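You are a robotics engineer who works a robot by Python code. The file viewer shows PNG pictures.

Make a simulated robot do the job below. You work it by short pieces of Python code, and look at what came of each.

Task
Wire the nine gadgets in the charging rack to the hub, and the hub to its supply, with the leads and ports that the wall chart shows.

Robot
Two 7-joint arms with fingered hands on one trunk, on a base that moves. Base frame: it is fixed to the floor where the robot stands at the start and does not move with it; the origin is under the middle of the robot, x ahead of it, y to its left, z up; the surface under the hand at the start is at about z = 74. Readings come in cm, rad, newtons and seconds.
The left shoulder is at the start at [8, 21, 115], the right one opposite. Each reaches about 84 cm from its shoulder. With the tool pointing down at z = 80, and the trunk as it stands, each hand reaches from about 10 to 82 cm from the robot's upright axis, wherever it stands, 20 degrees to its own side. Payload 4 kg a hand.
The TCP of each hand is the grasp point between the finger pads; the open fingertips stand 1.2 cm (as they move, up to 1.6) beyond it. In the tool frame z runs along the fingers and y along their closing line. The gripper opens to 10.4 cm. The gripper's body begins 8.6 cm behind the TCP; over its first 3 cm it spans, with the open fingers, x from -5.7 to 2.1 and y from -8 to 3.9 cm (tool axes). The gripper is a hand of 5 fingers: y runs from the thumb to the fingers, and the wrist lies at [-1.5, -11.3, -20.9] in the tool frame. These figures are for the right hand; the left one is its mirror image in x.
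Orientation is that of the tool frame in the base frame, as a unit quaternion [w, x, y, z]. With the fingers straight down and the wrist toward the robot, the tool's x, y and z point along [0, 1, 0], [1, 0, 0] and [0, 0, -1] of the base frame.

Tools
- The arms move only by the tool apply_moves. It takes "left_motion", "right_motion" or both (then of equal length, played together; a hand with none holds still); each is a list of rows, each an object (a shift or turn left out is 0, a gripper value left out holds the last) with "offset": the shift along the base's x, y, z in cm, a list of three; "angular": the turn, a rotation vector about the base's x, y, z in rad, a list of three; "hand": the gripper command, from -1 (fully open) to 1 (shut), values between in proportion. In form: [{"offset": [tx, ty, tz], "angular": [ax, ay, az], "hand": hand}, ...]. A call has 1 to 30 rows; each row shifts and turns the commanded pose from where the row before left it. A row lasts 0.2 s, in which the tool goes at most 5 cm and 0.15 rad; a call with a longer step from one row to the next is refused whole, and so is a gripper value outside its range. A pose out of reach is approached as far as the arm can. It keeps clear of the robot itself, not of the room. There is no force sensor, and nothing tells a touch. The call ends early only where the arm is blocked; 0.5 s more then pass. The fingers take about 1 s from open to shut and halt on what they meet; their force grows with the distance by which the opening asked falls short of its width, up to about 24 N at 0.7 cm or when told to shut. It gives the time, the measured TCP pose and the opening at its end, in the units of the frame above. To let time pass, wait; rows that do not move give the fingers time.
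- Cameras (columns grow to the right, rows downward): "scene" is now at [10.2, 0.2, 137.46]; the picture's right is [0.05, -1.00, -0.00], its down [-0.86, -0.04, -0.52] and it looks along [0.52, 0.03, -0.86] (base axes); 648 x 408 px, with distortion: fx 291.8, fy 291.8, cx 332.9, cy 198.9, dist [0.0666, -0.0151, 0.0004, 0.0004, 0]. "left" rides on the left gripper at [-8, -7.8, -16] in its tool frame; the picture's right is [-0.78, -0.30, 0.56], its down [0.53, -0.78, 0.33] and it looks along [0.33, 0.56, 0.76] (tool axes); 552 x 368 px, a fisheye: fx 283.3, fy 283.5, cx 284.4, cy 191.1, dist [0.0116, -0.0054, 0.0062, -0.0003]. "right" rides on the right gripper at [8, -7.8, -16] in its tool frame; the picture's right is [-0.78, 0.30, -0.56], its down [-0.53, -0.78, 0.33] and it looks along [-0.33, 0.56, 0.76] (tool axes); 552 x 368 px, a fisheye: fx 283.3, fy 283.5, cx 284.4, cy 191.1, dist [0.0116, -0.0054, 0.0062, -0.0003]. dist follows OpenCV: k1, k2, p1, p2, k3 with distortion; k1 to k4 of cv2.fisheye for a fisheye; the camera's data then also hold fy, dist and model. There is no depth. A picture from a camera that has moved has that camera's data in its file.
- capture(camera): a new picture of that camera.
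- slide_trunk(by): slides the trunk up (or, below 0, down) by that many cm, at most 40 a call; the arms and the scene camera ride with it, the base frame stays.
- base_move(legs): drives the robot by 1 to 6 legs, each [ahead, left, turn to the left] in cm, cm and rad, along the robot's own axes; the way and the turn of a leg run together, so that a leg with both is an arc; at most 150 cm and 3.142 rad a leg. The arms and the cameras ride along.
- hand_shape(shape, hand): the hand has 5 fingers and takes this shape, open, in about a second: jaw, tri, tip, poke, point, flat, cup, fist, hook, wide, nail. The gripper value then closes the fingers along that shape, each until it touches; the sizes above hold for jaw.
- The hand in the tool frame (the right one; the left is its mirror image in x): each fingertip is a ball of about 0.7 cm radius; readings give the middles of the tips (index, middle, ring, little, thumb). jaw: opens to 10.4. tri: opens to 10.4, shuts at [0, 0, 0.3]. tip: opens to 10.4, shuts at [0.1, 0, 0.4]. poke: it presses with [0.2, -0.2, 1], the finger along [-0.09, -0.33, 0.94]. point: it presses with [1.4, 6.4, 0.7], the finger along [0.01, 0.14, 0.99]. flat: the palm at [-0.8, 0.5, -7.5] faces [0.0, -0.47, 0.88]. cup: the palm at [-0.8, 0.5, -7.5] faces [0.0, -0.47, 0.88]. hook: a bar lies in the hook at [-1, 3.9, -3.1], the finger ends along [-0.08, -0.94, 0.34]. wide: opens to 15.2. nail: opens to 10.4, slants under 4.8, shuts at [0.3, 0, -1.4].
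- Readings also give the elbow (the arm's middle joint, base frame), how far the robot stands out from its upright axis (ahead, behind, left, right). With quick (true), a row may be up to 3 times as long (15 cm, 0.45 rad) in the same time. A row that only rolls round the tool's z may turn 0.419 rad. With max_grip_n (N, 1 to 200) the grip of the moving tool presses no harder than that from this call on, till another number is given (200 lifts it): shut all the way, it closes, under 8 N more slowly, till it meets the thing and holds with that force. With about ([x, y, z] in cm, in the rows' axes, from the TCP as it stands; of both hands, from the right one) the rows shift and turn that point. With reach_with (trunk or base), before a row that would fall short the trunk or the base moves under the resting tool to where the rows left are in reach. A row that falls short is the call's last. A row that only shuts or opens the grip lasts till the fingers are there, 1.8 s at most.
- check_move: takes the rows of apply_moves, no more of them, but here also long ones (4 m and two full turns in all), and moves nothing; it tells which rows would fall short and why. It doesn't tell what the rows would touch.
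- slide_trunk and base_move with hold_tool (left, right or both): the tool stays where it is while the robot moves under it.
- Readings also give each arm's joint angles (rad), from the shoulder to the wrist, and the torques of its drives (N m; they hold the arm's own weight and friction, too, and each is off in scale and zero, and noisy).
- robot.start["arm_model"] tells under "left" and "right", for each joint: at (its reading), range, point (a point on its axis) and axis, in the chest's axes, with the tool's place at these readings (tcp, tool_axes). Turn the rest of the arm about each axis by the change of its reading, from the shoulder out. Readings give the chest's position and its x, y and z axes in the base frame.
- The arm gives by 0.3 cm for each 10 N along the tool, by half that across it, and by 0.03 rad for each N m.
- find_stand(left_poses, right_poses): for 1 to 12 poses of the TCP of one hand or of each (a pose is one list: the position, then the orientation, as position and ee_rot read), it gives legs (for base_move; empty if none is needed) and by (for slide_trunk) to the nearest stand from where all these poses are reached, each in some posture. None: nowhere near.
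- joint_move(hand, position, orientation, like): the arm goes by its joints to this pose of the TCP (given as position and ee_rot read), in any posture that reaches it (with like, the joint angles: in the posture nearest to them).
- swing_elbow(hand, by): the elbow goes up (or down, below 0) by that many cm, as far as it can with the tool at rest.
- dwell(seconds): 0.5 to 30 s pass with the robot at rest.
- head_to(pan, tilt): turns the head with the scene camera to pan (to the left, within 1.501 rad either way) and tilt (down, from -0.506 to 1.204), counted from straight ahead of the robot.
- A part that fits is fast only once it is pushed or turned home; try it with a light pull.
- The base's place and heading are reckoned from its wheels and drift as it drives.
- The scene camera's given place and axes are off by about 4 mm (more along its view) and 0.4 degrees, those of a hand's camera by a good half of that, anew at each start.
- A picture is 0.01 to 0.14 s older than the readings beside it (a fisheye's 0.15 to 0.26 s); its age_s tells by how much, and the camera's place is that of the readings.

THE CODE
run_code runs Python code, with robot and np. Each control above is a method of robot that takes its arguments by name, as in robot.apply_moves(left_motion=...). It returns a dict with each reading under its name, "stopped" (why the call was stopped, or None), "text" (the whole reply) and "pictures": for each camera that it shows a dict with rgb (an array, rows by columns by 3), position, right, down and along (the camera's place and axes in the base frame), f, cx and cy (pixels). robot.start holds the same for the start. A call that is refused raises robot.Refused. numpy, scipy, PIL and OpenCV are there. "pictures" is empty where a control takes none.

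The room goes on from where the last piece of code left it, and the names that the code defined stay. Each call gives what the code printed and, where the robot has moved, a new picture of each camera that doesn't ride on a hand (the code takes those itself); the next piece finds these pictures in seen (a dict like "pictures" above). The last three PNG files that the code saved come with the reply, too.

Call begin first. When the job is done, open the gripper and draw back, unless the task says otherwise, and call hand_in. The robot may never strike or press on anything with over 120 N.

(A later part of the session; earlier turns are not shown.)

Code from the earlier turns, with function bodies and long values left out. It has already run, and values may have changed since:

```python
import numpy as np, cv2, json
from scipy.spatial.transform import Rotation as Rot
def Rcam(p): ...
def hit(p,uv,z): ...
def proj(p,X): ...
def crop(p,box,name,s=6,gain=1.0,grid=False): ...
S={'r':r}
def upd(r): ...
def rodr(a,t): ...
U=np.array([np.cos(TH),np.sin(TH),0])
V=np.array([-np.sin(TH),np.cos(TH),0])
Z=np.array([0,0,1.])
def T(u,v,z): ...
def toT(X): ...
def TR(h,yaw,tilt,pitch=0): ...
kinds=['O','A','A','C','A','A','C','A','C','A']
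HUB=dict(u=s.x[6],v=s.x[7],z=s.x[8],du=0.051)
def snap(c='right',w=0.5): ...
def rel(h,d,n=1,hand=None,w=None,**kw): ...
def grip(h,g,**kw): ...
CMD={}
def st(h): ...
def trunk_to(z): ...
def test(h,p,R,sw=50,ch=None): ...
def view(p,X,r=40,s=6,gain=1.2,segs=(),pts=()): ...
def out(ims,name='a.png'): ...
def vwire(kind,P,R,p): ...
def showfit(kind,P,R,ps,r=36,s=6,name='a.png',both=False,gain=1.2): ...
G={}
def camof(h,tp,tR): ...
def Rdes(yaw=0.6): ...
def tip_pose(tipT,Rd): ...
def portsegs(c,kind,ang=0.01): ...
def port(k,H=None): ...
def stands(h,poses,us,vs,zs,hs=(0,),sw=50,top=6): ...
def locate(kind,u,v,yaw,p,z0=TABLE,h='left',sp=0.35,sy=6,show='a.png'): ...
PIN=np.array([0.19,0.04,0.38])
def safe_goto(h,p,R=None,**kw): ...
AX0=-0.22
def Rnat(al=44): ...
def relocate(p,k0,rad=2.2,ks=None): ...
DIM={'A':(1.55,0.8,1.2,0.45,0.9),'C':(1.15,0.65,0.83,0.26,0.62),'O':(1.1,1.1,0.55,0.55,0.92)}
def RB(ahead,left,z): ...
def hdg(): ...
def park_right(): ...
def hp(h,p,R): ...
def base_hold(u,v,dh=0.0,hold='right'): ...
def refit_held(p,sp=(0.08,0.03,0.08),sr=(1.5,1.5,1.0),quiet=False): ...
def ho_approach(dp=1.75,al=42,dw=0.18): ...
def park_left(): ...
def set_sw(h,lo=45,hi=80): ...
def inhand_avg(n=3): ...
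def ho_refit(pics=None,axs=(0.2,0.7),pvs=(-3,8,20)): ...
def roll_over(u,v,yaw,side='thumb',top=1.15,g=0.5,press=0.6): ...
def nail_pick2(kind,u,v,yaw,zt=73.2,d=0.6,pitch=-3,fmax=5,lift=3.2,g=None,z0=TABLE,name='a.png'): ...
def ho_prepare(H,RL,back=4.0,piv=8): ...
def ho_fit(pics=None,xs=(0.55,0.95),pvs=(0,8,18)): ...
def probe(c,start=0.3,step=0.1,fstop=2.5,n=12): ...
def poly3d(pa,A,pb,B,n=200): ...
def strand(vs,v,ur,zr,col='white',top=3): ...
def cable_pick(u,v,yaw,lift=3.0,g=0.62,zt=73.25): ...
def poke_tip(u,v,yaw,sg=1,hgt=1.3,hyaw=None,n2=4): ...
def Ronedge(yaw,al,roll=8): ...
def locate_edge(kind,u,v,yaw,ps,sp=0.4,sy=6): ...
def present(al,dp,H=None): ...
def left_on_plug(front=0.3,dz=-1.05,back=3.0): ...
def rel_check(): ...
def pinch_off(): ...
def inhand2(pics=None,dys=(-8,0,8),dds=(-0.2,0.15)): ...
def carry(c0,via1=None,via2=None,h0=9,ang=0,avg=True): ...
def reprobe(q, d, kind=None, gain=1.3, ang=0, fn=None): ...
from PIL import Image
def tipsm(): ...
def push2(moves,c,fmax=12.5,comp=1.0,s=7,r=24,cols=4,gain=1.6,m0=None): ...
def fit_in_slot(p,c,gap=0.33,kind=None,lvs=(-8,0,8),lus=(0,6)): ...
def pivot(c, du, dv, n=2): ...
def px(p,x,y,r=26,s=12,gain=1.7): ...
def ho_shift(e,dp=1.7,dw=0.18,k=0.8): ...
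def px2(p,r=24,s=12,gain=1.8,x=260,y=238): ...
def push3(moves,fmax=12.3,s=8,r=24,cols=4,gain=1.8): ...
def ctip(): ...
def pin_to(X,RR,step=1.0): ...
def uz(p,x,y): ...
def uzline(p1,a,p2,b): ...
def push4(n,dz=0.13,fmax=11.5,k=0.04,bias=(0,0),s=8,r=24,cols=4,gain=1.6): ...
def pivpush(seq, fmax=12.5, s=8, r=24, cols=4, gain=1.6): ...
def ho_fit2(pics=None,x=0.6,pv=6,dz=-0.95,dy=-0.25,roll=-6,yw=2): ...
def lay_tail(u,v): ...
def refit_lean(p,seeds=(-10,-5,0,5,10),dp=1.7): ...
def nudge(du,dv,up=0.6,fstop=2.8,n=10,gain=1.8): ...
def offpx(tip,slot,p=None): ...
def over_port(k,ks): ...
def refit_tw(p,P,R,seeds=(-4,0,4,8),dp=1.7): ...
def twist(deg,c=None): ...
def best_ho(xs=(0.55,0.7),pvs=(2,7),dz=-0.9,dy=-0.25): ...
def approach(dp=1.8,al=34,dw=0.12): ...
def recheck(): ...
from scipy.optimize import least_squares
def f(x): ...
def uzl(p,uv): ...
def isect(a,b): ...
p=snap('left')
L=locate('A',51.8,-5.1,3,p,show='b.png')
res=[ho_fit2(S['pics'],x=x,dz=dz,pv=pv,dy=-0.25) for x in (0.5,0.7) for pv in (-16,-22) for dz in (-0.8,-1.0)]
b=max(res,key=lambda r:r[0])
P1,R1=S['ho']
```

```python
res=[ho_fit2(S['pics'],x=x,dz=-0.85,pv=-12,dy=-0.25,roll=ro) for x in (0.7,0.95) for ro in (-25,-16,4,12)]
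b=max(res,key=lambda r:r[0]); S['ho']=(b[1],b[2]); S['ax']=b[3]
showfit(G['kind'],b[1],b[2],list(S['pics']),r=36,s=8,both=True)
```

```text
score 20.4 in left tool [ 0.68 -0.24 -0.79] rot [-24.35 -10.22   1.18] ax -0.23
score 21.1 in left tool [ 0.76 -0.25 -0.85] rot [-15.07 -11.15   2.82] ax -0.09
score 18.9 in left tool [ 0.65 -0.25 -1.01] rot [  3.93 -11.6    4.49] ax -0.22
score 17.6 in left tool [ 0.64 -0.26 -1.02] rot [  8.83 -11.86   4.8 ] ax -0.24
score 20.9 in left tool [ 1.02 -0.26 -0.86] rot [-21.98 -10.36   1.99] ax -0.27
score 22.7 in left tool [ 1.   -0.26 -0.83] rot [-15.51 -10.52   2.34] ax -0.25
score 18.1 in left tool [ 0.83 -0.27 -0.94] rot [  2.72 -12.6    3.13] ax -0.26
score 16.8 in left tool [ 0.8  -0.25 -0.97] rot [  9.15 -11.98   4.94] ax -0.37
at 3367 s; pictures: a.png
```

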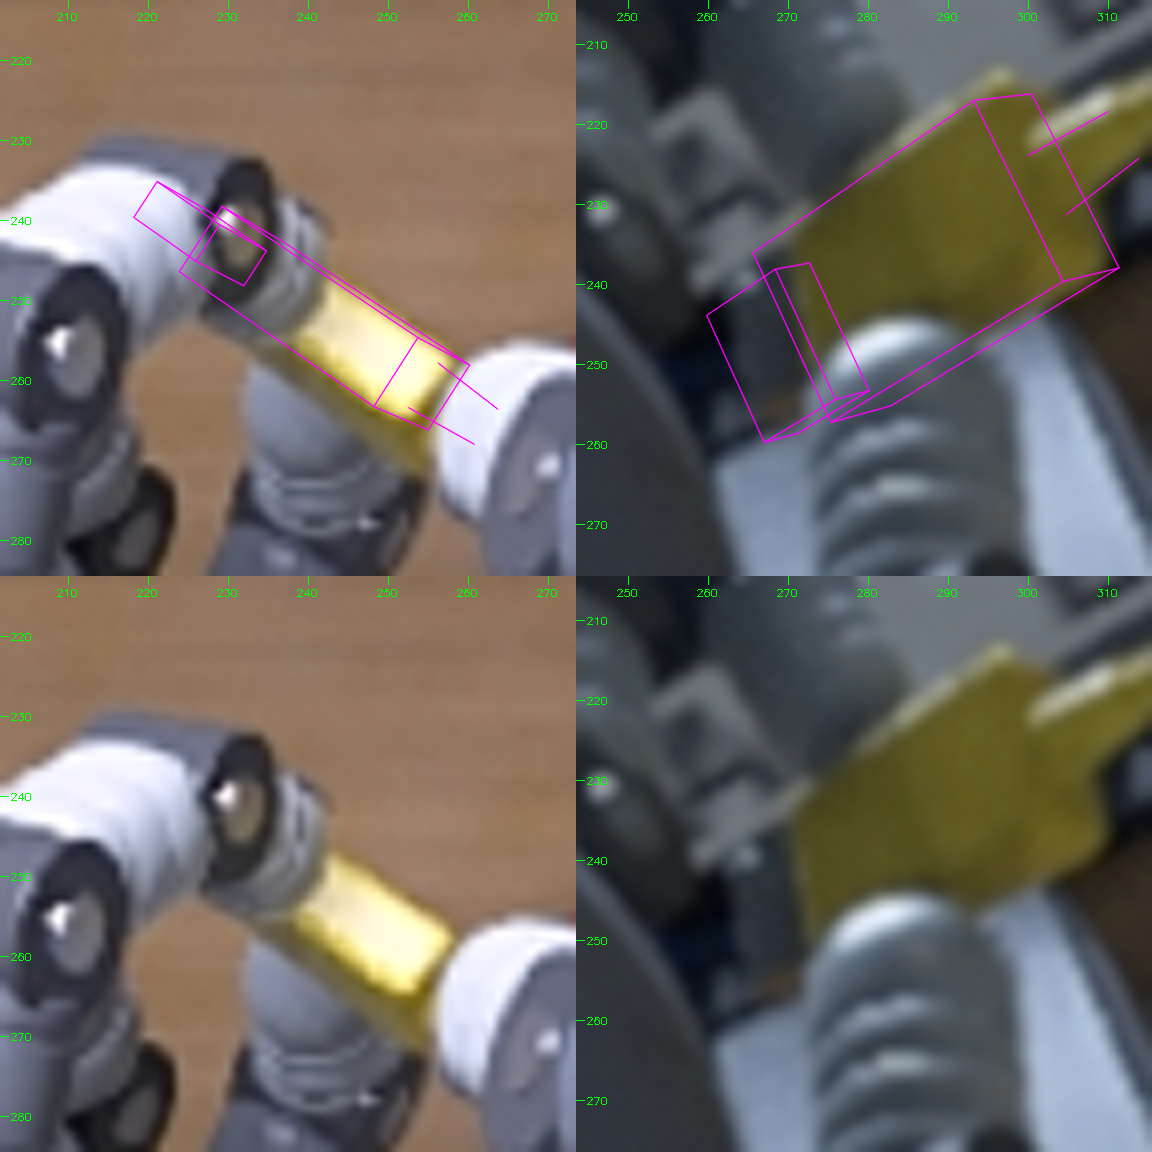

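```python
def cornerfit(kind,P0,R0,pics,obs,wax=5):
    # obs: list of (cam 0/1, (x,sy,sz), px)
    w,t=DIM[kind][:2]
    def f(x):
        R=R0@Rot.from_rotvec(x[3:6]).as_matrix(); P=P0+x[:3]; r=[]
        for i,(a,sy,sz),uv in obs:
            X=P+R@np.array([a+(AX0+x[6])*(i>0),sy*w/2,sz*t/2]); r+=list(proj(pics[i],X)[0]-uv)
        return r+list(x[3:6]*2)+[x[6]*wax]
    s=least_squares(f,np.zeros(7)); x=s.x; print('res',np.round(s.fun,1)); S['ax']=AX0+x[6]
    R=R0@Rot.from_rotvec(x[3:6]).as_matrix(); P=P0+x[:3]
    pl_=pics[1]; c=camof('left',np.zeros(3),np.eye(3)); RLm=Rcam(pl_)@Rcam(c).T; pL=pl_['position']-RLm@c['position']
    print('in left tool',(P-pL)@RLm,'rot',np.degrees(Rot.from_matrix(RLm.T@R).as_rotvec()),'ax %.2f'%S['ax']); return P,R
P,R=cornerfit('A',*S['ho'],S['pics'],[(1,(0,1,-1),(269.5,233.5)),(1,(-2.6,1,-1),(297,213)),(1,(-2.6,-1,1),(311,237.5)),(0,(-2.6,1,1),(258.8,258)),(0,(-2.6,1,-1),(252.5,265.5)),(0,(-2.6,-1,-1),(255.5,272.5))])
showfit('A',P,R,list(S['pics']),r=36,s=8)
```

```text
res [-0.1 -0.4 -0.5  0.2  0.8  0.2  0.1 -0.3 -0.2 -0.3 -0.1  0.5  0.7 -0.1 -0.   0.4]
in left tool [ 0.61 -0.35 -1.03] rot [  3.16 -11.72   3.72] ax -0.14
at 3367 s; pictures: a.png
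```

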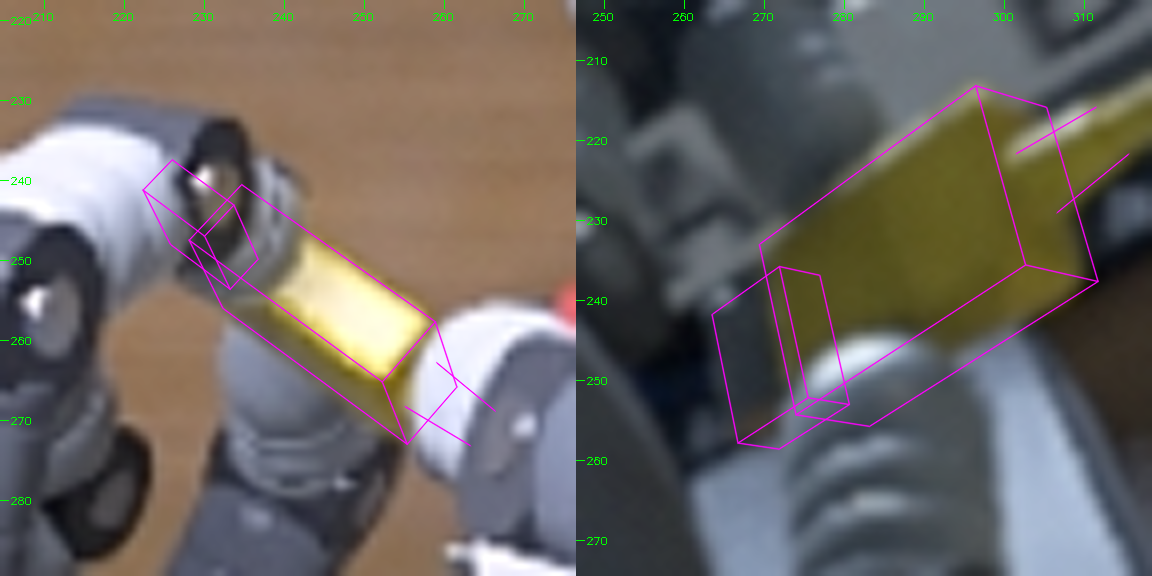

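```python
Pc,Rc=P,R
R1=Rc@rodr(np.array([0,1.,0]),np.radians(8)); P1=Pc-1.0*Rc[:,0]+1.0*R1[:,0]
RR=R1@Rnat(34).T; t=P1-1.8*R1[:,0]-RR@PIN; hp('right',t,RR); hp('left',*CMD['left'])
S['ho']=(P1,R1); grip('right',0.42,max_grip_n=200)
ho_approach(dp=1.85,al=34,dw=0.12); S['ho']=(Pc,Rc); e=recheck(); print(S['r']['left_opening'])
```

```text
right {'lit': [49, -26, 87], 'litk': [49, -30, 90], 'idxk': [57, -28, 90], 'thb': [55, -24, 96], 'wrist': [50, -33, 108], 'cam': [60, -29, 107]}
left {'lit': [56, -13, 93], 'litk': [54, -11, 96], 'idxk': [53, -18, 97], 'thb': [48, -18, 92], 'wrist': [35, -9, 98], 'cam': [36, -20, 99]}
left opening 1.09
score 23.0 ax -0.28 PIN in plug frame [-2.02  0.24  0.05] axis vs natural [ 0.99 -0.07  0.14]
1.09
at 3372 s; pictures: scene, a.png, b.png
```

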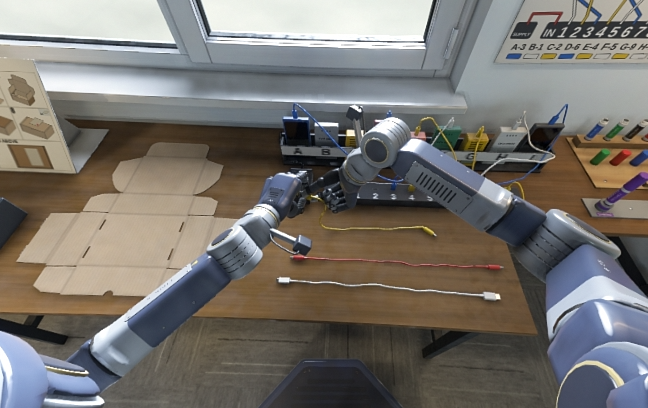

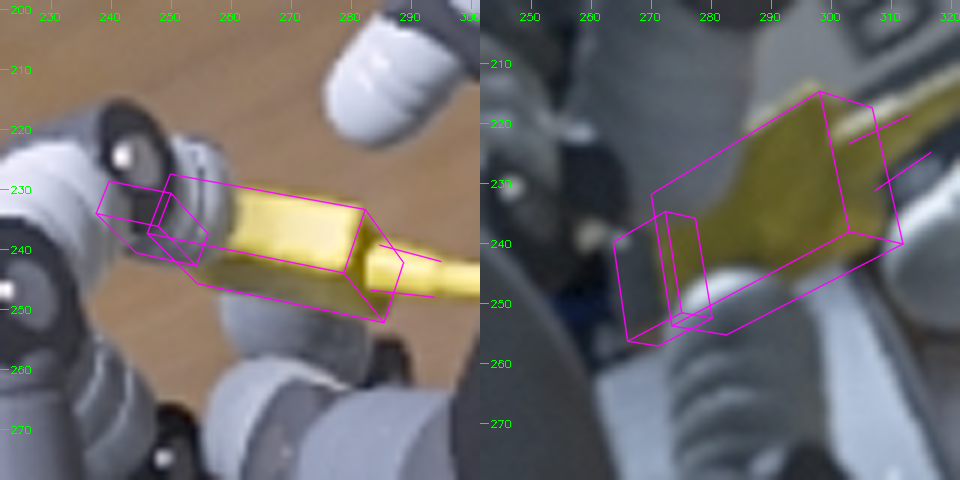

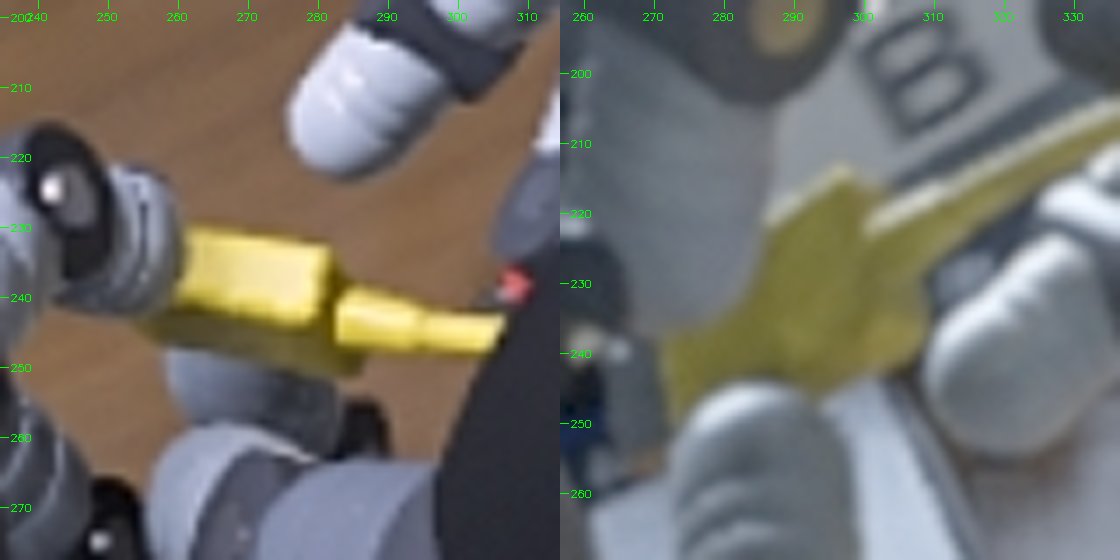

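```python
ho_shift(e,dp=1.75,dw=0.1); e=recheck(); print(S['r']['left_opening'])
```

```text
score 20.7 ax -0.42 PIN in plug frame [-1.93  0.33 -0.1 ] axis vs natural [ 1.   -0.01  0.05]
1.1
at 3373 s; pictures: scene, a.png, b.png
```

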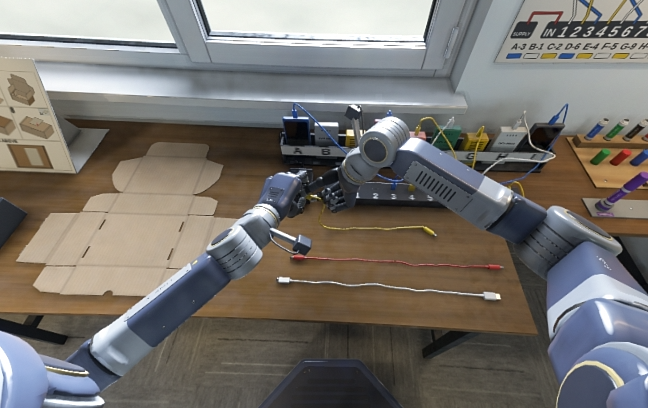

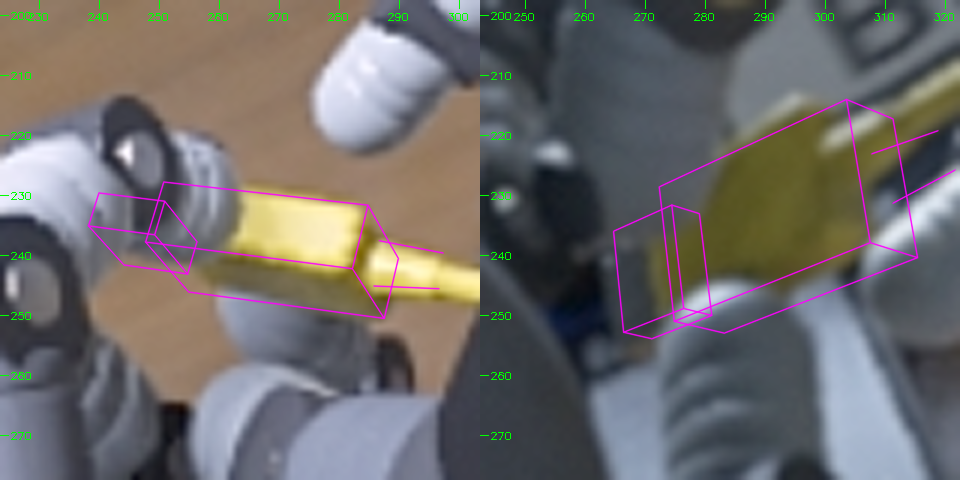

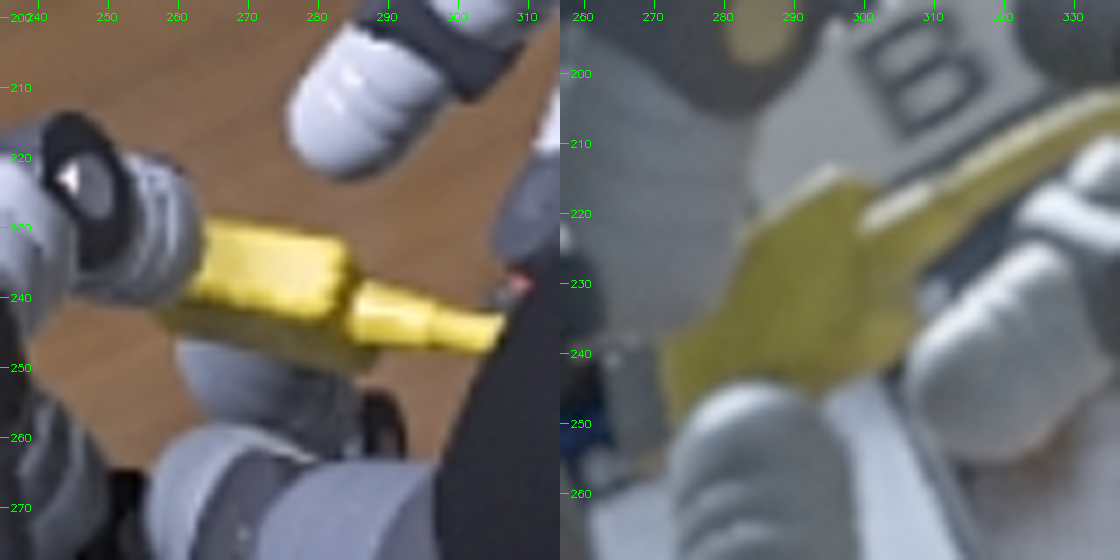

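```python
def pin_in(P1,R1,pr_):
    c=camof('right',np.zeros(3),np.eye(3)); Pt=c['position']+Rcam(c)@((P1-pr_['position'])@Rcam(pr_)); Rt=Rcam(c)@Rcam(pr_).T@R1
    e=(PIN-Pt)@Rt; print('PIN in plug frame',e,'rot vs natural',np.degrees(Rot.from_matrix(Rnat(S['al']).T@Rt).as_rotvec())); return e
P,R=cornerfit('A',Pc,Rc,S['pics'],[(1,(0,1,-1),(269.5,233.5)),(1,(-2.6,1,-1),(296,213)),(1,(-2.6,-1,1),(310,237.5)),(0,(-2.6,1,1),(284.7,231.3)),(0,(-2.6,1,-1),(282,242.8)),(0,(-2.6,-1,-1),(287.5,250.6))])
showfit('A',P,R,list(S['pics']),r=36,s=8); e=pin_in(P,R,S['pics'][0])
```

```text
res [ 0.  -0.8 -0.1  0.4  0.6  0.3 -0.1  0.4 -1.3 -0.7  0.9  0.6  0.  -0.   0.   1.3]
in left tool [ 0.53 -0.23 -0.87] rot [  4.09 -12.52   4.53] ax 0.05
PIN in plug frame [-1.84  0.19 -0.08] rot vs natural [ 1.12 -9.14  0.75]
at 3373 s; pictures: a.png
```

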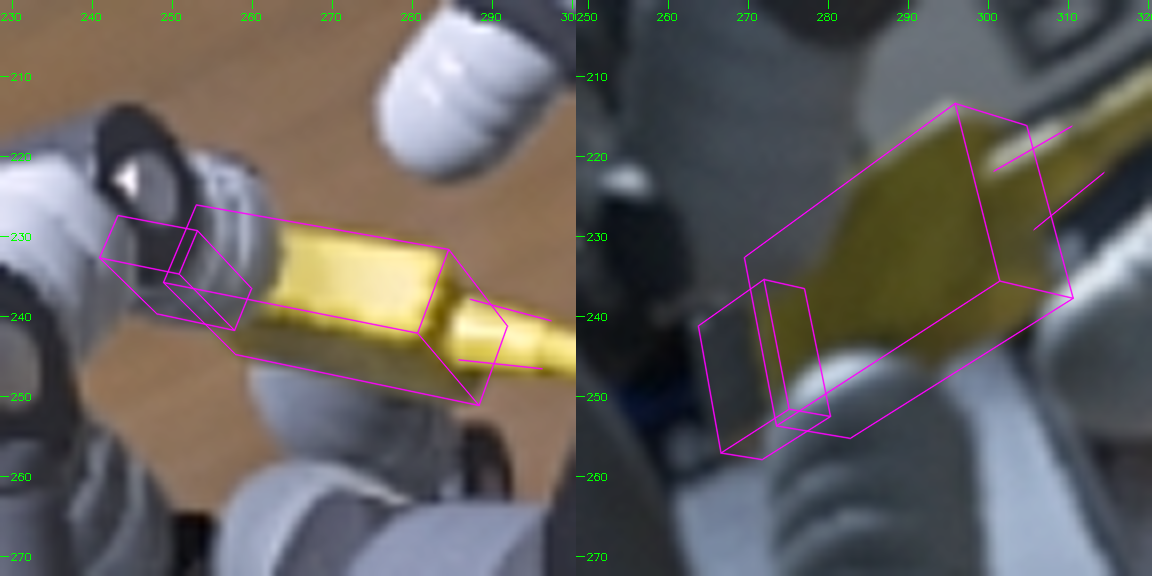

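```python
ho_shift(e,dp=1.75,dw=0.1); S['ho']=(P,R)
print('right grip',grip('right',1.0,max_grip_n=9),S['r']['right_fingertips'][0],S['r']['right_fingertips'][4],S['r']['left_opening'])
a,b=snap('right'),snap('left',0); out([px(a,275,238,40,7,1.1),px(b,297,230,40,7,1.8)],'b.png')
```

```text
right grip 0.27 [0.08, 0.77, 0.38] [0.05, -1.07, 0.31] 1.1
at 3375 s; pictures: scene, b.png
```

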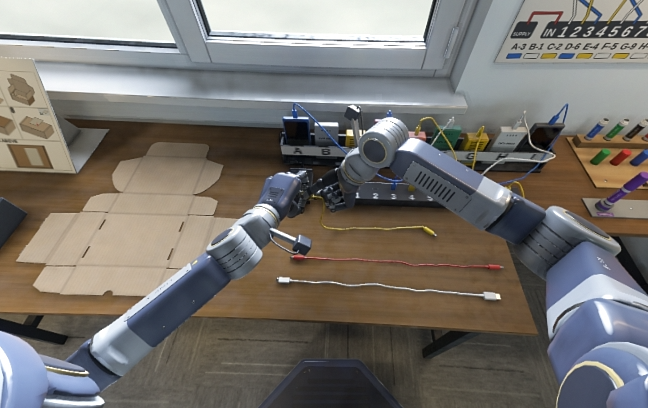

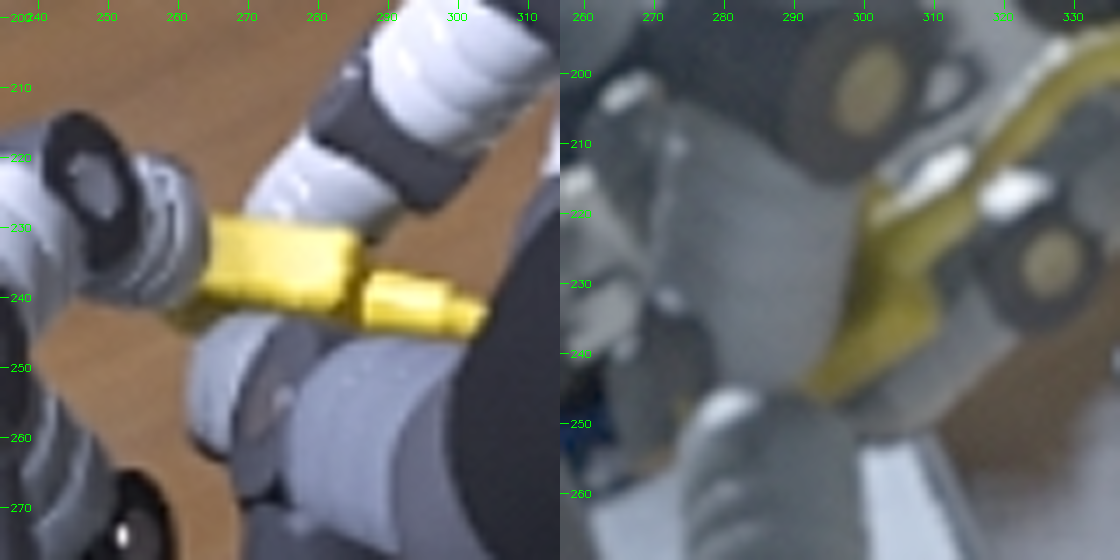

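```python
def left_off(retreat=8):
    grip('left',0.5,max_grip_n=200); RL=CMD['left'][1]
    safe_goto('left',CMD['left'][0]+2.2*RL[:,0]-1.2*RL[:,2],step=1)
    safe_goto('left',CMD['left'][0]+(retreat-2.2)*RL[:,0]+1.2*RL[:,2],step=2)
    print(S['r']['right_opening'],S['r']['right_fingertips'][0],S['r']['right_fingertips'][4])
left_off(); inhand2()
```

```text
0.24 [0.08, 0.77, 0.38] [0.0, -0.99, 0.3]
open 0.24 score 45.5 ax -0.24 pinch [0.08 0.2  0.42] rot vs natural [ 0.23 -5.23 -1.72]
PIN in plug frame [-1.73  0.13 -0.14]
at 3381 s; pictures: scene, a.png
```

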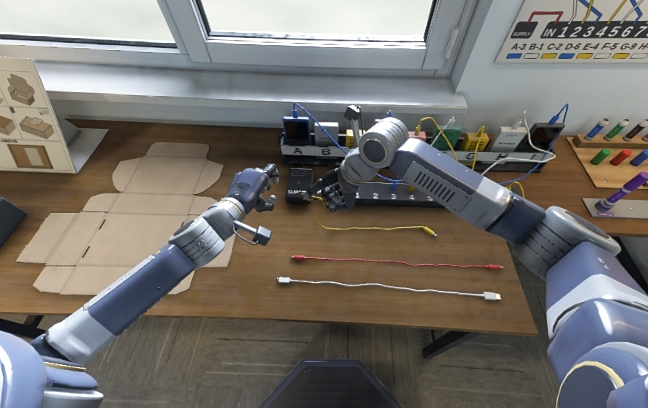

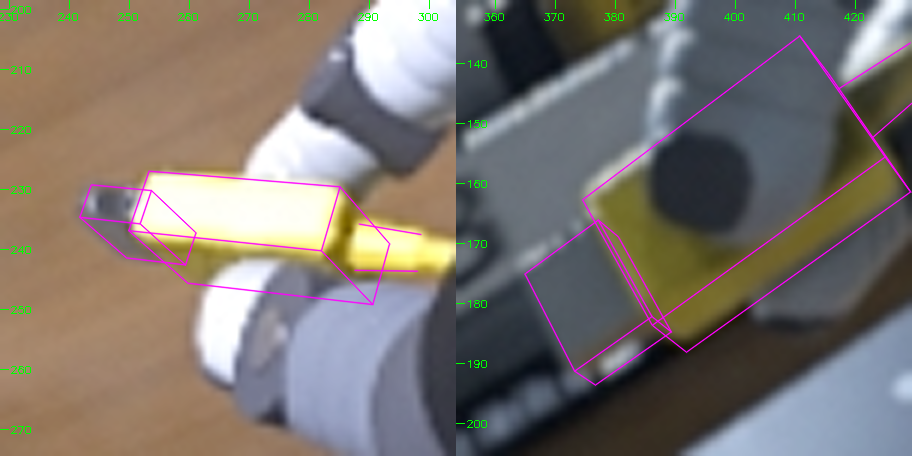

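```python
inhand_avg(); pinch_off(); park_left(); trunk_to(123); st('right')
R=CMD['right'][1]
for Rn_ in (R,TR('right',40,-20,-35),TR('right',30,-10,-35),TR('right',45,-30,-30)):
    print([test('right',T(*pt),Rn_)[::2] for pt in [(54,-30,105),(54,-45,126),(54,-7,126),(53,-23,108)]], np.degrees(Rot.from_matrix(R.T@Rn_).magnitude()))
c0=port(2); poses=[tip_pose(c0,Rdes(0)),tip_pose(c0+[-4,0,9],Rdes(0))]
stands('right',poses,[2,4,6],[-24,-18,-12,-6,0],[120,123],top=8)
```

```text
depths [21.07 20.79 20.91 20.9 ]
PIN in plug frame [-1.5 -0.2  0. ]
chest [7.77, -23.21, 122.88]
right tcp [ 53.11 -19.22  94.12] q [ 0.44  1.04 -1.33  1.49  1.21 -1.3   2.19] elb [ 34.15 -57.89 107.37] sw 60 open 0.24
[(True, 0.33), (True, 0.0), (True, 0.18), (True, 0.32)] 0.0
[(True, 0.61), (True, 0.69), (True, 0.8), (True, 0.56)] 115.15052540933166
[(True, 0.47), (True, 0.66), (True, 0.56), (True, 0.46)] 116.81794662169978
[(True, 0.77), (True, 0.74), (True, 0.79), (True, 0.7)] 110.15435914567846
(0.68, 2, 0, 123, 0, array([ 0.67,  0.8 , -1.25,  1.04, -0.05, -1.05,  0.51]), 51)
(0.65, 4, 0, 123, 0, array([ 0.75,  0.76, -1.29,  1.14, -0.07, -1.09,  0.51]), 50)
(0.63, 6, 0, 123, 0, array([ 0.84,  0.73, -1.36,  1.23, -0.09, -1.12,  0.51]), 50)
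(0.61, 2, 0, 120, 0, array([ 0.69,  0.82, -1.22,  1.12, -0.02, -1.13,  0.45]), 50)
(0.58, 4, 0, 120, 0, array([ 0.77,  0.79, -1.28,  1.22, -0.03, -1.16,  0.46]), 50)
(0.57, 2, -6, 123, 0, array([ 0.54,  0.79, -1.24,  1.05, -0.08, -1.16,  0.61]), 51)
(0.55, 6, 0, 120, 0, array([ 0.85,  0.76, -1.35,  1.31, -0.04, -1.19,  0.47]), 50)
(0.53, 4, -6, 123, 0, array([ 0.61,  0.75, -1.3 ,  1.15, -0.1 , -1.19,  0.61]), 50)
at 3398 s; pictures: scene
```

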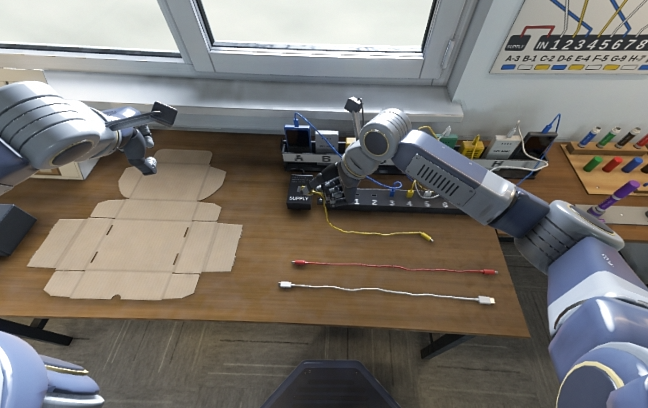

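```python
base_hold(3,-6); st('right')
R=CMD['right'][1]; Rl=rodr(Z,np.radians(-15))@R
for Rn_ in (R,Rl,rodr(V,np.radians(-20))@R,rodr(V,np.radians(-20))@Rl,rodr(U,np.radians(-25))@Rl):
    print([test('right',T(*pt),Rn_)[::2] for pt in [(54,-30,105),(54,-42,126),(54,-7,126),(53,-23,108)]])
```

```text
base (array([ 2.17, -5.93]), np.float64(-0.011862327915529353))
right tcp [ 52.92 -19.64  94.18] q [ 0.9   1.02 -1.32  1.49  1.36 -1.44  1.74] elb [ 24.53 -48.36 106.95] sw 58 open 0.24
[(True, 0.21), (True, 0.0), (True, 0.08), (True, 0.22)]
[(True, 0.3), (True, 0.0), (True, 0.07), (True, 0.27)]
[(True, 0.51), (True, 0.16), (True, 0.23), (True, 0.49)]
[(True, 0.62), (True, 0.27), (True, 0.21), (True, 0.57)]
[(True, 0.04), (True, 0.0), (True, 0.0), (True, 0.03)]
at 3405 s; pictures: scene
```

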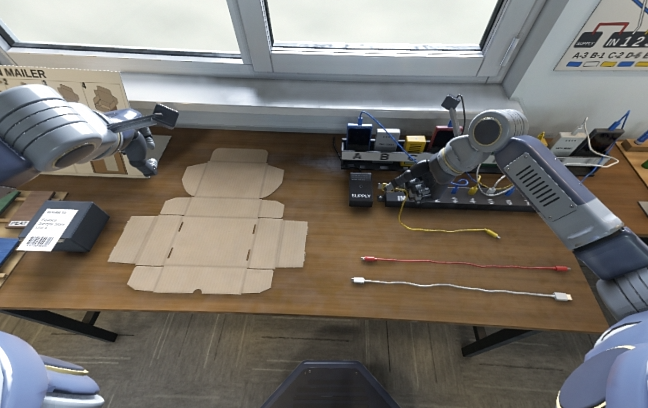

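```python
R2_=rodr(V,np.radians(-30))@Rl
safe_goto('right',T(53.5,-30,106),R2_,step=1.5,astep=0.06); safe_goto('right',T(53.5,-41,120),step=1.5); safe_goto('right',T(53.5,-40,127),step=1.2); set_sw('right')
safe_goto('right',T(53.5,-7,127),step=1.0); upd(robot.dwell(seconds=6)); st('right')
p=snap('scene'); print(S['r']['right_fingertips'][0],S['r']['right_fingertips'][4])
```

```text
right tcp [ 53.46 -39.85 126.9 ] q [ 1.28  1.48 -0.77  1.48  1.73 -1.58  1.63] elb [ 17.66 -56.   119.16] sw 50 open 0.23
right tcp [ 53.5   -6.85 126.9 ] q [ 0.65  1.74 -1.03  1.84  1.37 -1.36  2.64] elb [ 33.01 -46.56 127.96] sw 78 open 0.23
[0.08, 0.77, 0.38] [-0.08, -1.02, 0.27]
at 3431 s; pictures: scene
```

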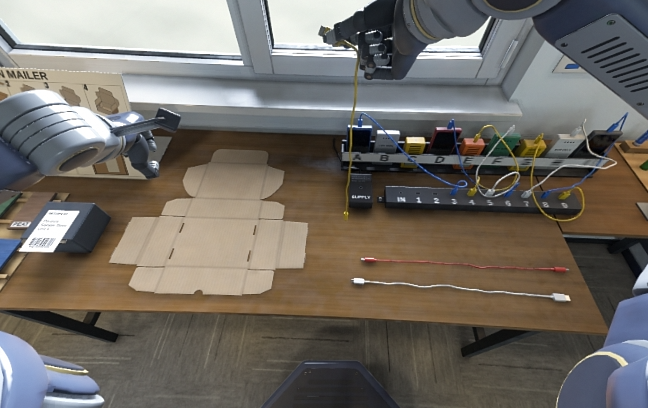

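```python
print([np.round(toT(hit(p,(346,219),z)[0]),1) for z in (78,80,82,84)])
safe_goto('right',T(53.5,-5,124),step=0.5)
p=lay_tail(53.5,-5); Image.fromarray(crop(p,(300,170,480,270),None,6,1.2)).save('a.png')
```

```text
[array([55.6, -9.9, 78. ]), array([54.4, -9.8, 80. ]), array([53.2, -9.7, 82. ]), array([52. , -9.6, 84. ])]
right tcp [ 52.52 -21.2  107.91] q [ 1.25  1.2  -1.41  2.05  1.18 -1.03  2.14] elb [ 17.28 -54.25 112.16] sw 67 open 0.23
at 3441 s; pictures: scene, a.png
```

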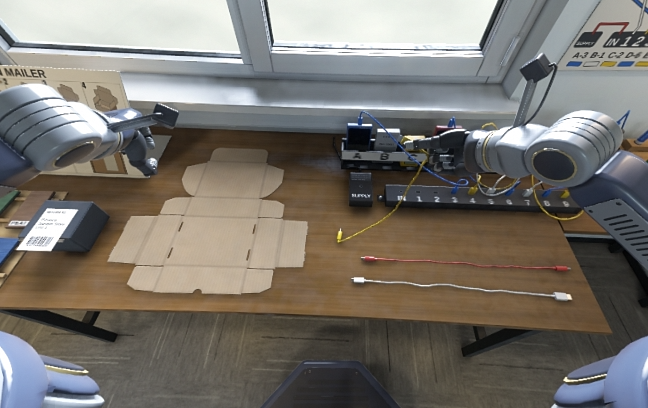

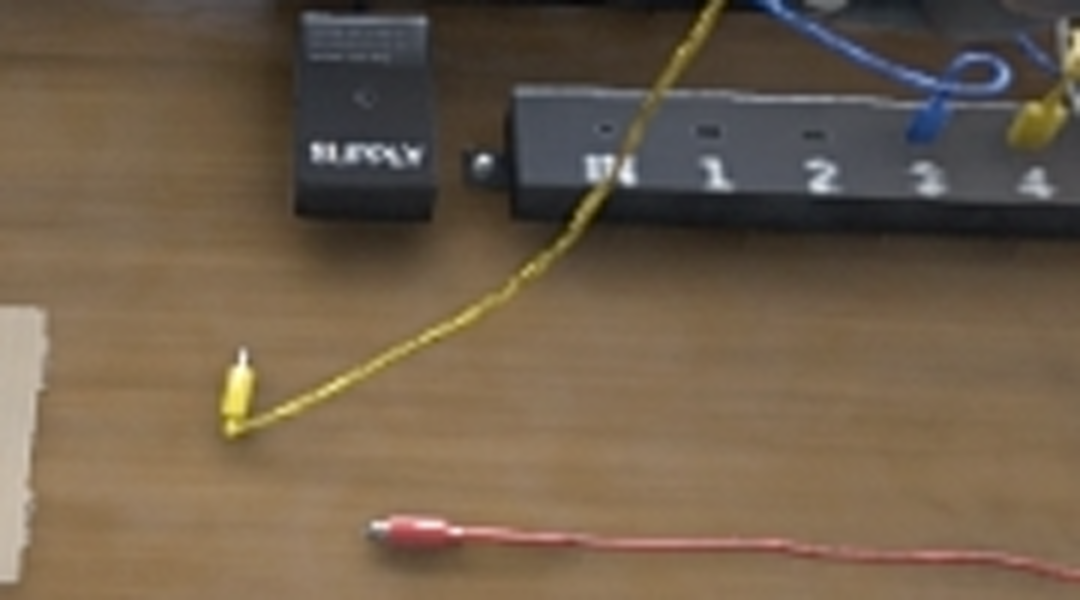

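```python
ims=[]
for pt in [(54,-36,102),(55,-45,98),(55,-50,96)]:
    safe_goto('right',T(*pt),step=1.2); p=snap('scene'); ims.append(crop(p,(320,205,420,265),None,5,1.2))
out(ims); st('right')
```

```text
right tcp [ 54.92 -50.07  96.02] q [ 1.45  1.08 -1.32  1.15  1.77 -1.13  0.85] elb [ 11.76 -53.33 108.35] sw 63 open 0.23
at 3450 s; pictures: scene, a.png
```

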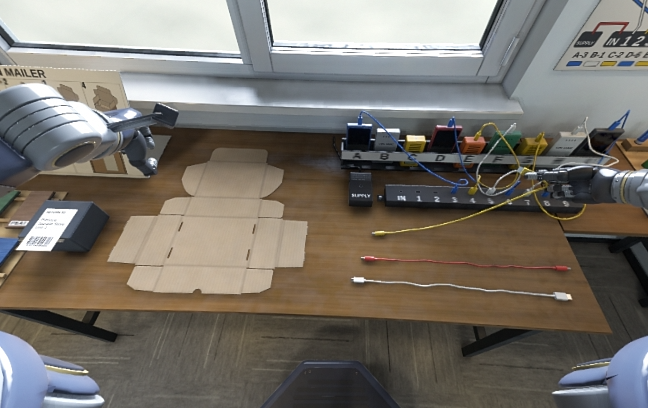

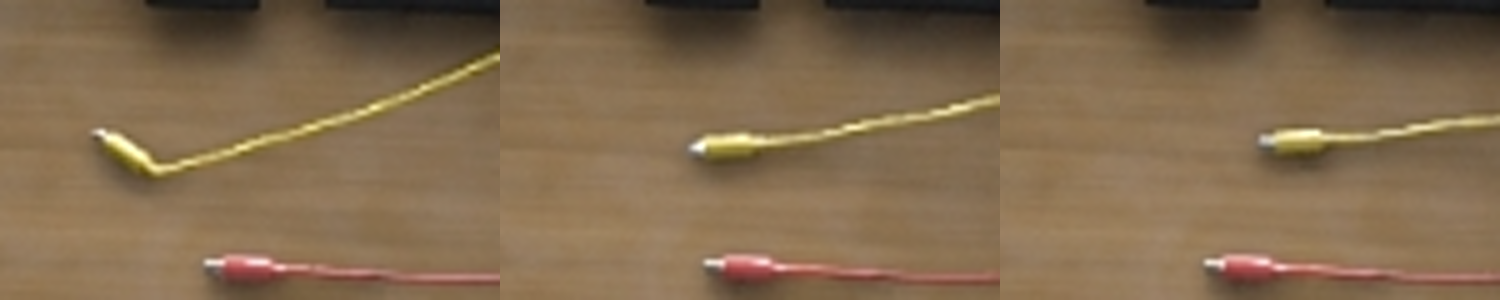

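```python
safe_goto('right',T(54,-40,98),step=1.5)
c0=port(2); tp,tR=tip_pose(c0+[-9,0,17],Rdes(0)); safe_goto('right',tp,tR,step=2,astep=0.07); set_sw('right',45,75)
p=snap('right'); ps=snap('scene',0); Image.fromarray(p['rgb']).resize((1104,736),Image.LANCZOS).save('b.png')
hp('right',*tip_pose(c0,Rdes(0)))
```

```text
right tcp [ 55.32 -36.05  97.19] q [ 0.85  1.21 -1.57  1.77  0.38 -1.64  0.74] elb [ 27.31 -49.66 112.6 ] sw 74 open 0.23
right {'lit': [68, -39, 87], 'litk': [67, -37, 91], 'idxk': [69, -31, 86], 'thb': [62, -30, 85], 'wrist': [54, -25, 98], 'cam': [57, -19, 90]}
at 3460 s; pictures: scene, b.png
```

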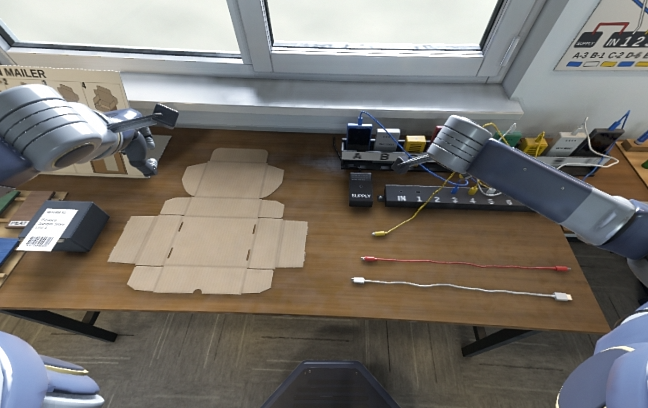

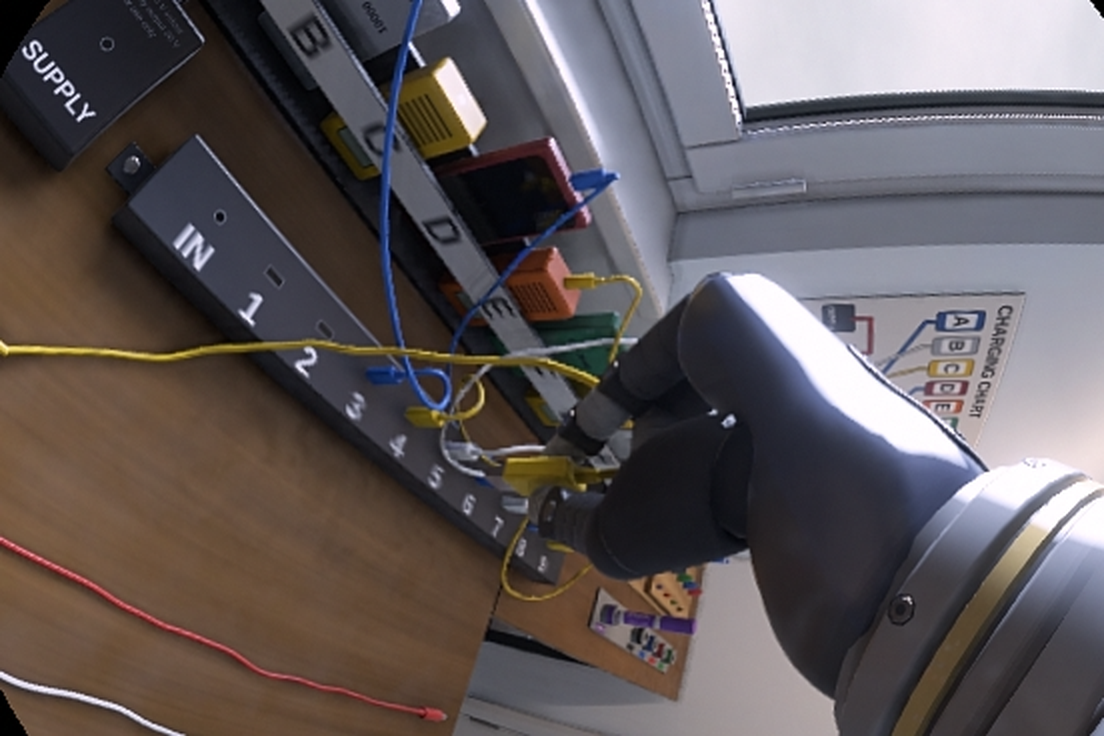

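```python
Image.fromarray(crop(ps,(350,100,510,245),None,7,1.2,grid=True)).save('a.png')
Yr=[(300,191),(280,182),(240,178),(200,176),(150,172),(100,177),(50,177),(3,175)]
poly3d(p,Yr,ps,[(386,232),(400,226),(412,215),(425,204),(440,188),(453,174)])
Br=[(207,0),(199,40),(192,100),(193,140),(202,180),(215,201)]
poly3d(p,Br,ps,[(362,113),(370,116),(385,131),(400,147),(415,163),(430,174),(450,183),(462,186)])
```

```text
(300, 191) [([56.1, -30.9, 100.4], 199, -3.13)]
(280, 182) [([57.6, -32.2, 98.2], 199, -2.85)]
(240, 178) [([60.8, -35.8, 91.7], 199, -0.99)]
(200, 176) [([61.2, -35.7, 86.6], 176, -0.01)]
(150, 172) [([60.5, -33.6, 81.1], 131, -0.07)]
(100, 177) [([57.1, -29.6, 79.6], 88, -0.05)]
(50, 177) [([54.6, -25.8, 76.8], 44, -0.08)]
(3, 175) [([51.9, -21.6, 77.5], 9, -0.06)]
(207, 0) [([73.5, -23.5, 89.4], 68, 0.01)]
(199, 40) [([68.8, -25.8, 89.7], 93, 0.07)]
(192, 100) [([62.2, -27.8, 91.5], 124, 0.09)]
(193, 140) [([60.4, -30.2, 90.8], 144, 0.04)]
(202, 180) [([60.8, -35.9, 87.0], 175, 0.01), ([62.7, -38.4, 84.0], 182, -0.0)]
(215, 201) [([53.6, -27.9, 98.1], 152, 0.01)]
at 3460 s; pictures: a.png
```

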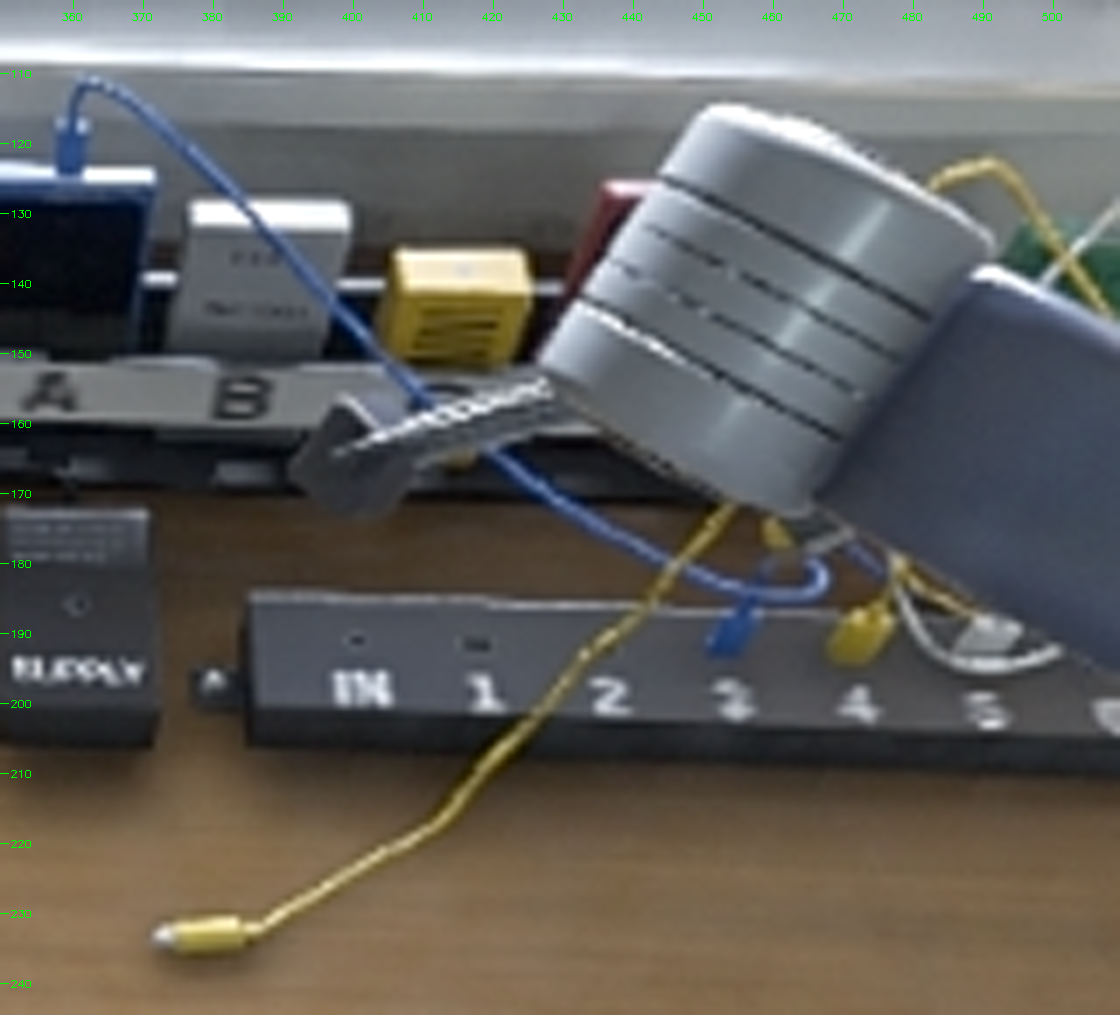

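```python
def tipgo(c,Rd=None,step=1.5):
    tp,tR=tip_pose(np.array(c,float),Rdes(0) if Rd is None else Rd); safe_goto('right',tp,tR,step=step,astep=0.07)
tipgo((50,-42,93)); tipgo((49,-49,86)); tipgo((49,-48,80)); set_sw('right',45,75)
p=snap('right'); Image.fromarray(p['rgb']).resize((828,552),Image.LANCZOS).save('b.png')
```

```text
right tcp [ 48.77 -47.95  82.66] q [ 1.45  0.85 -1.87  1.7  -0.02 -1.14  0.58] elb [ 10.98 -49.85 103.89] sw 64 open 0.23
at 3467 s; pictures: scene, b.png
```

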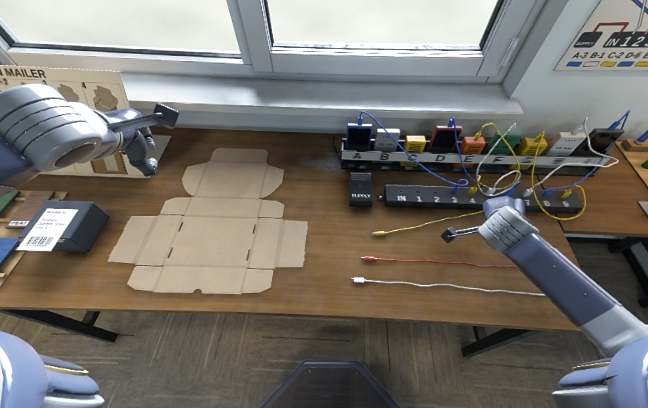

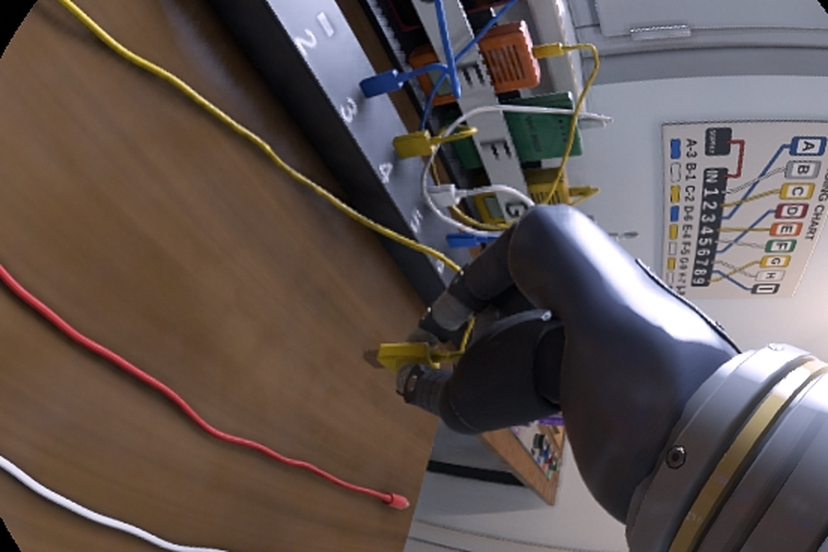

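```python
tipgo((50,-35,80)); p1=snap('right'); tipgo((54,-33,82)); tipgo((59,-34,84)); set_sw('right',45,75)
p=snap('right'); out([np.array(Image.fromarray(q['rgb']).resize((690,460),Image.LANCZOS)) for q in (p1,p)],'b.png')
```

```text
right tcp [ 58.98 -34.23  86.81] q [ 0.72  0.83 -1.44  1.47 -0.   -1.45  0.64] elb [ 25.93 -43.25 102.64] sw 55 open 0.23
at 3474 s; pictures: scene, b.png
```

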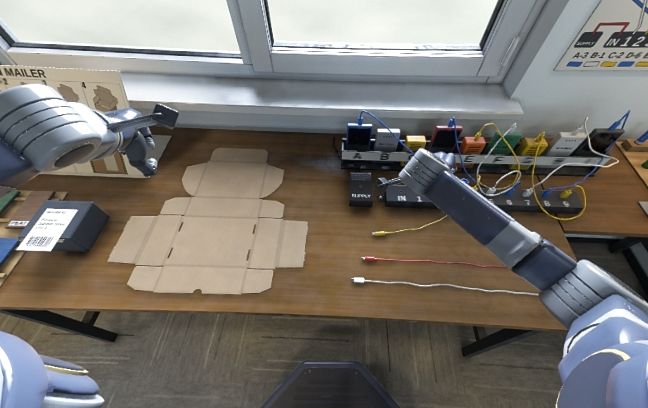

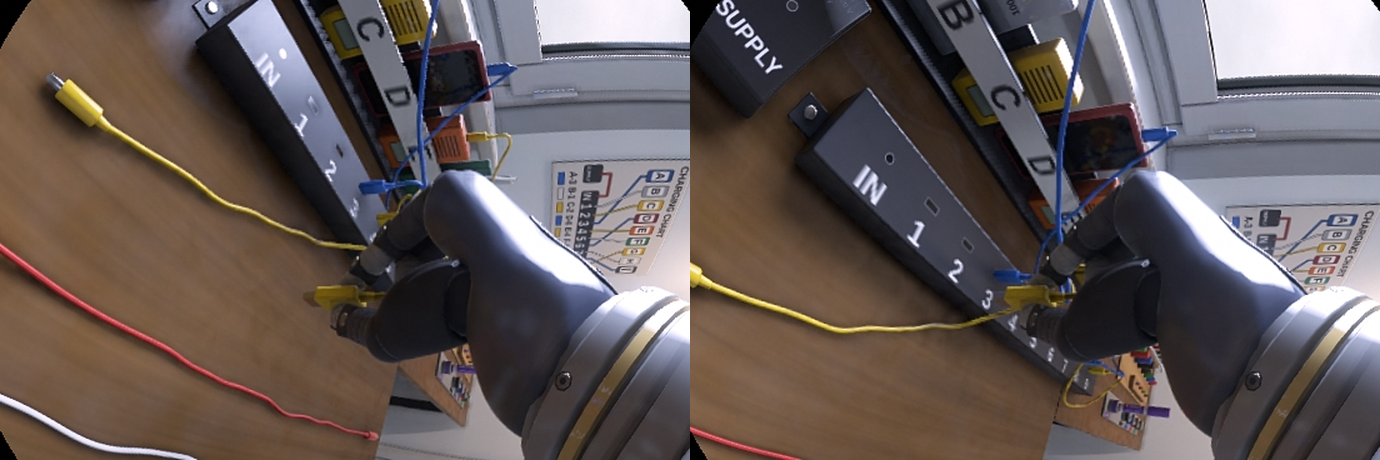

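```python
for v in (-22,-26,-30,-34,-38): strand([p1,p,ps],v,(56,78),(78,98),col='blue',top=2)
print(kinds)
P,R=refit_held(p,sp=(0.12,0.02,0.15),sr=(2,3,0.5)); relocate(p,1,rad=2.0,ks=[0,1,2]); print(port(2))
out([view(p,P+Z,30,10,1.5,segs=[(vwire(G['kind'],P,R,p),(255,0,255))]),view(p,T(*port(2)),30,10,1.5,segs=[(portsegs(port(2),kinds[2],HUB['ang']),(0,255,0))])])
```

```text
v -22 [(67.1, 87.1, 0.0), (68.1, 86.5, 0.0)]
v -26 [(58.0, 96.6, 0.4), (67.9, 90.0, 0.2)]
v -30 [(64.5, 88.1, 0.8), (76.3, 86.7, 0.5)]
v -34 [(71.5, 84.8, 0.5), (68.8, 90.8, 0.5)]
v -38 [(75.9, 91.3, 0.5), (74.2, 82.8, 0.5)]
['O', 'A', 'A', 'C', 'A', 'A', 'C', 'A', 'C', 'A']
autofit shift [0.01 0.   0.04] rot [ 0.07  4.46 -0.08] ax 0.00 score 16.0
coarse [-0.11 -0.81  0.  ] 5.7
hub shift [-0.    0.   -0.01] ang -2.05 {0: 19.0, 1: 11.0, 2: 8.0}
[ 64.28 -36.82  77.19]
at 3474 s; pictures: a.png
```

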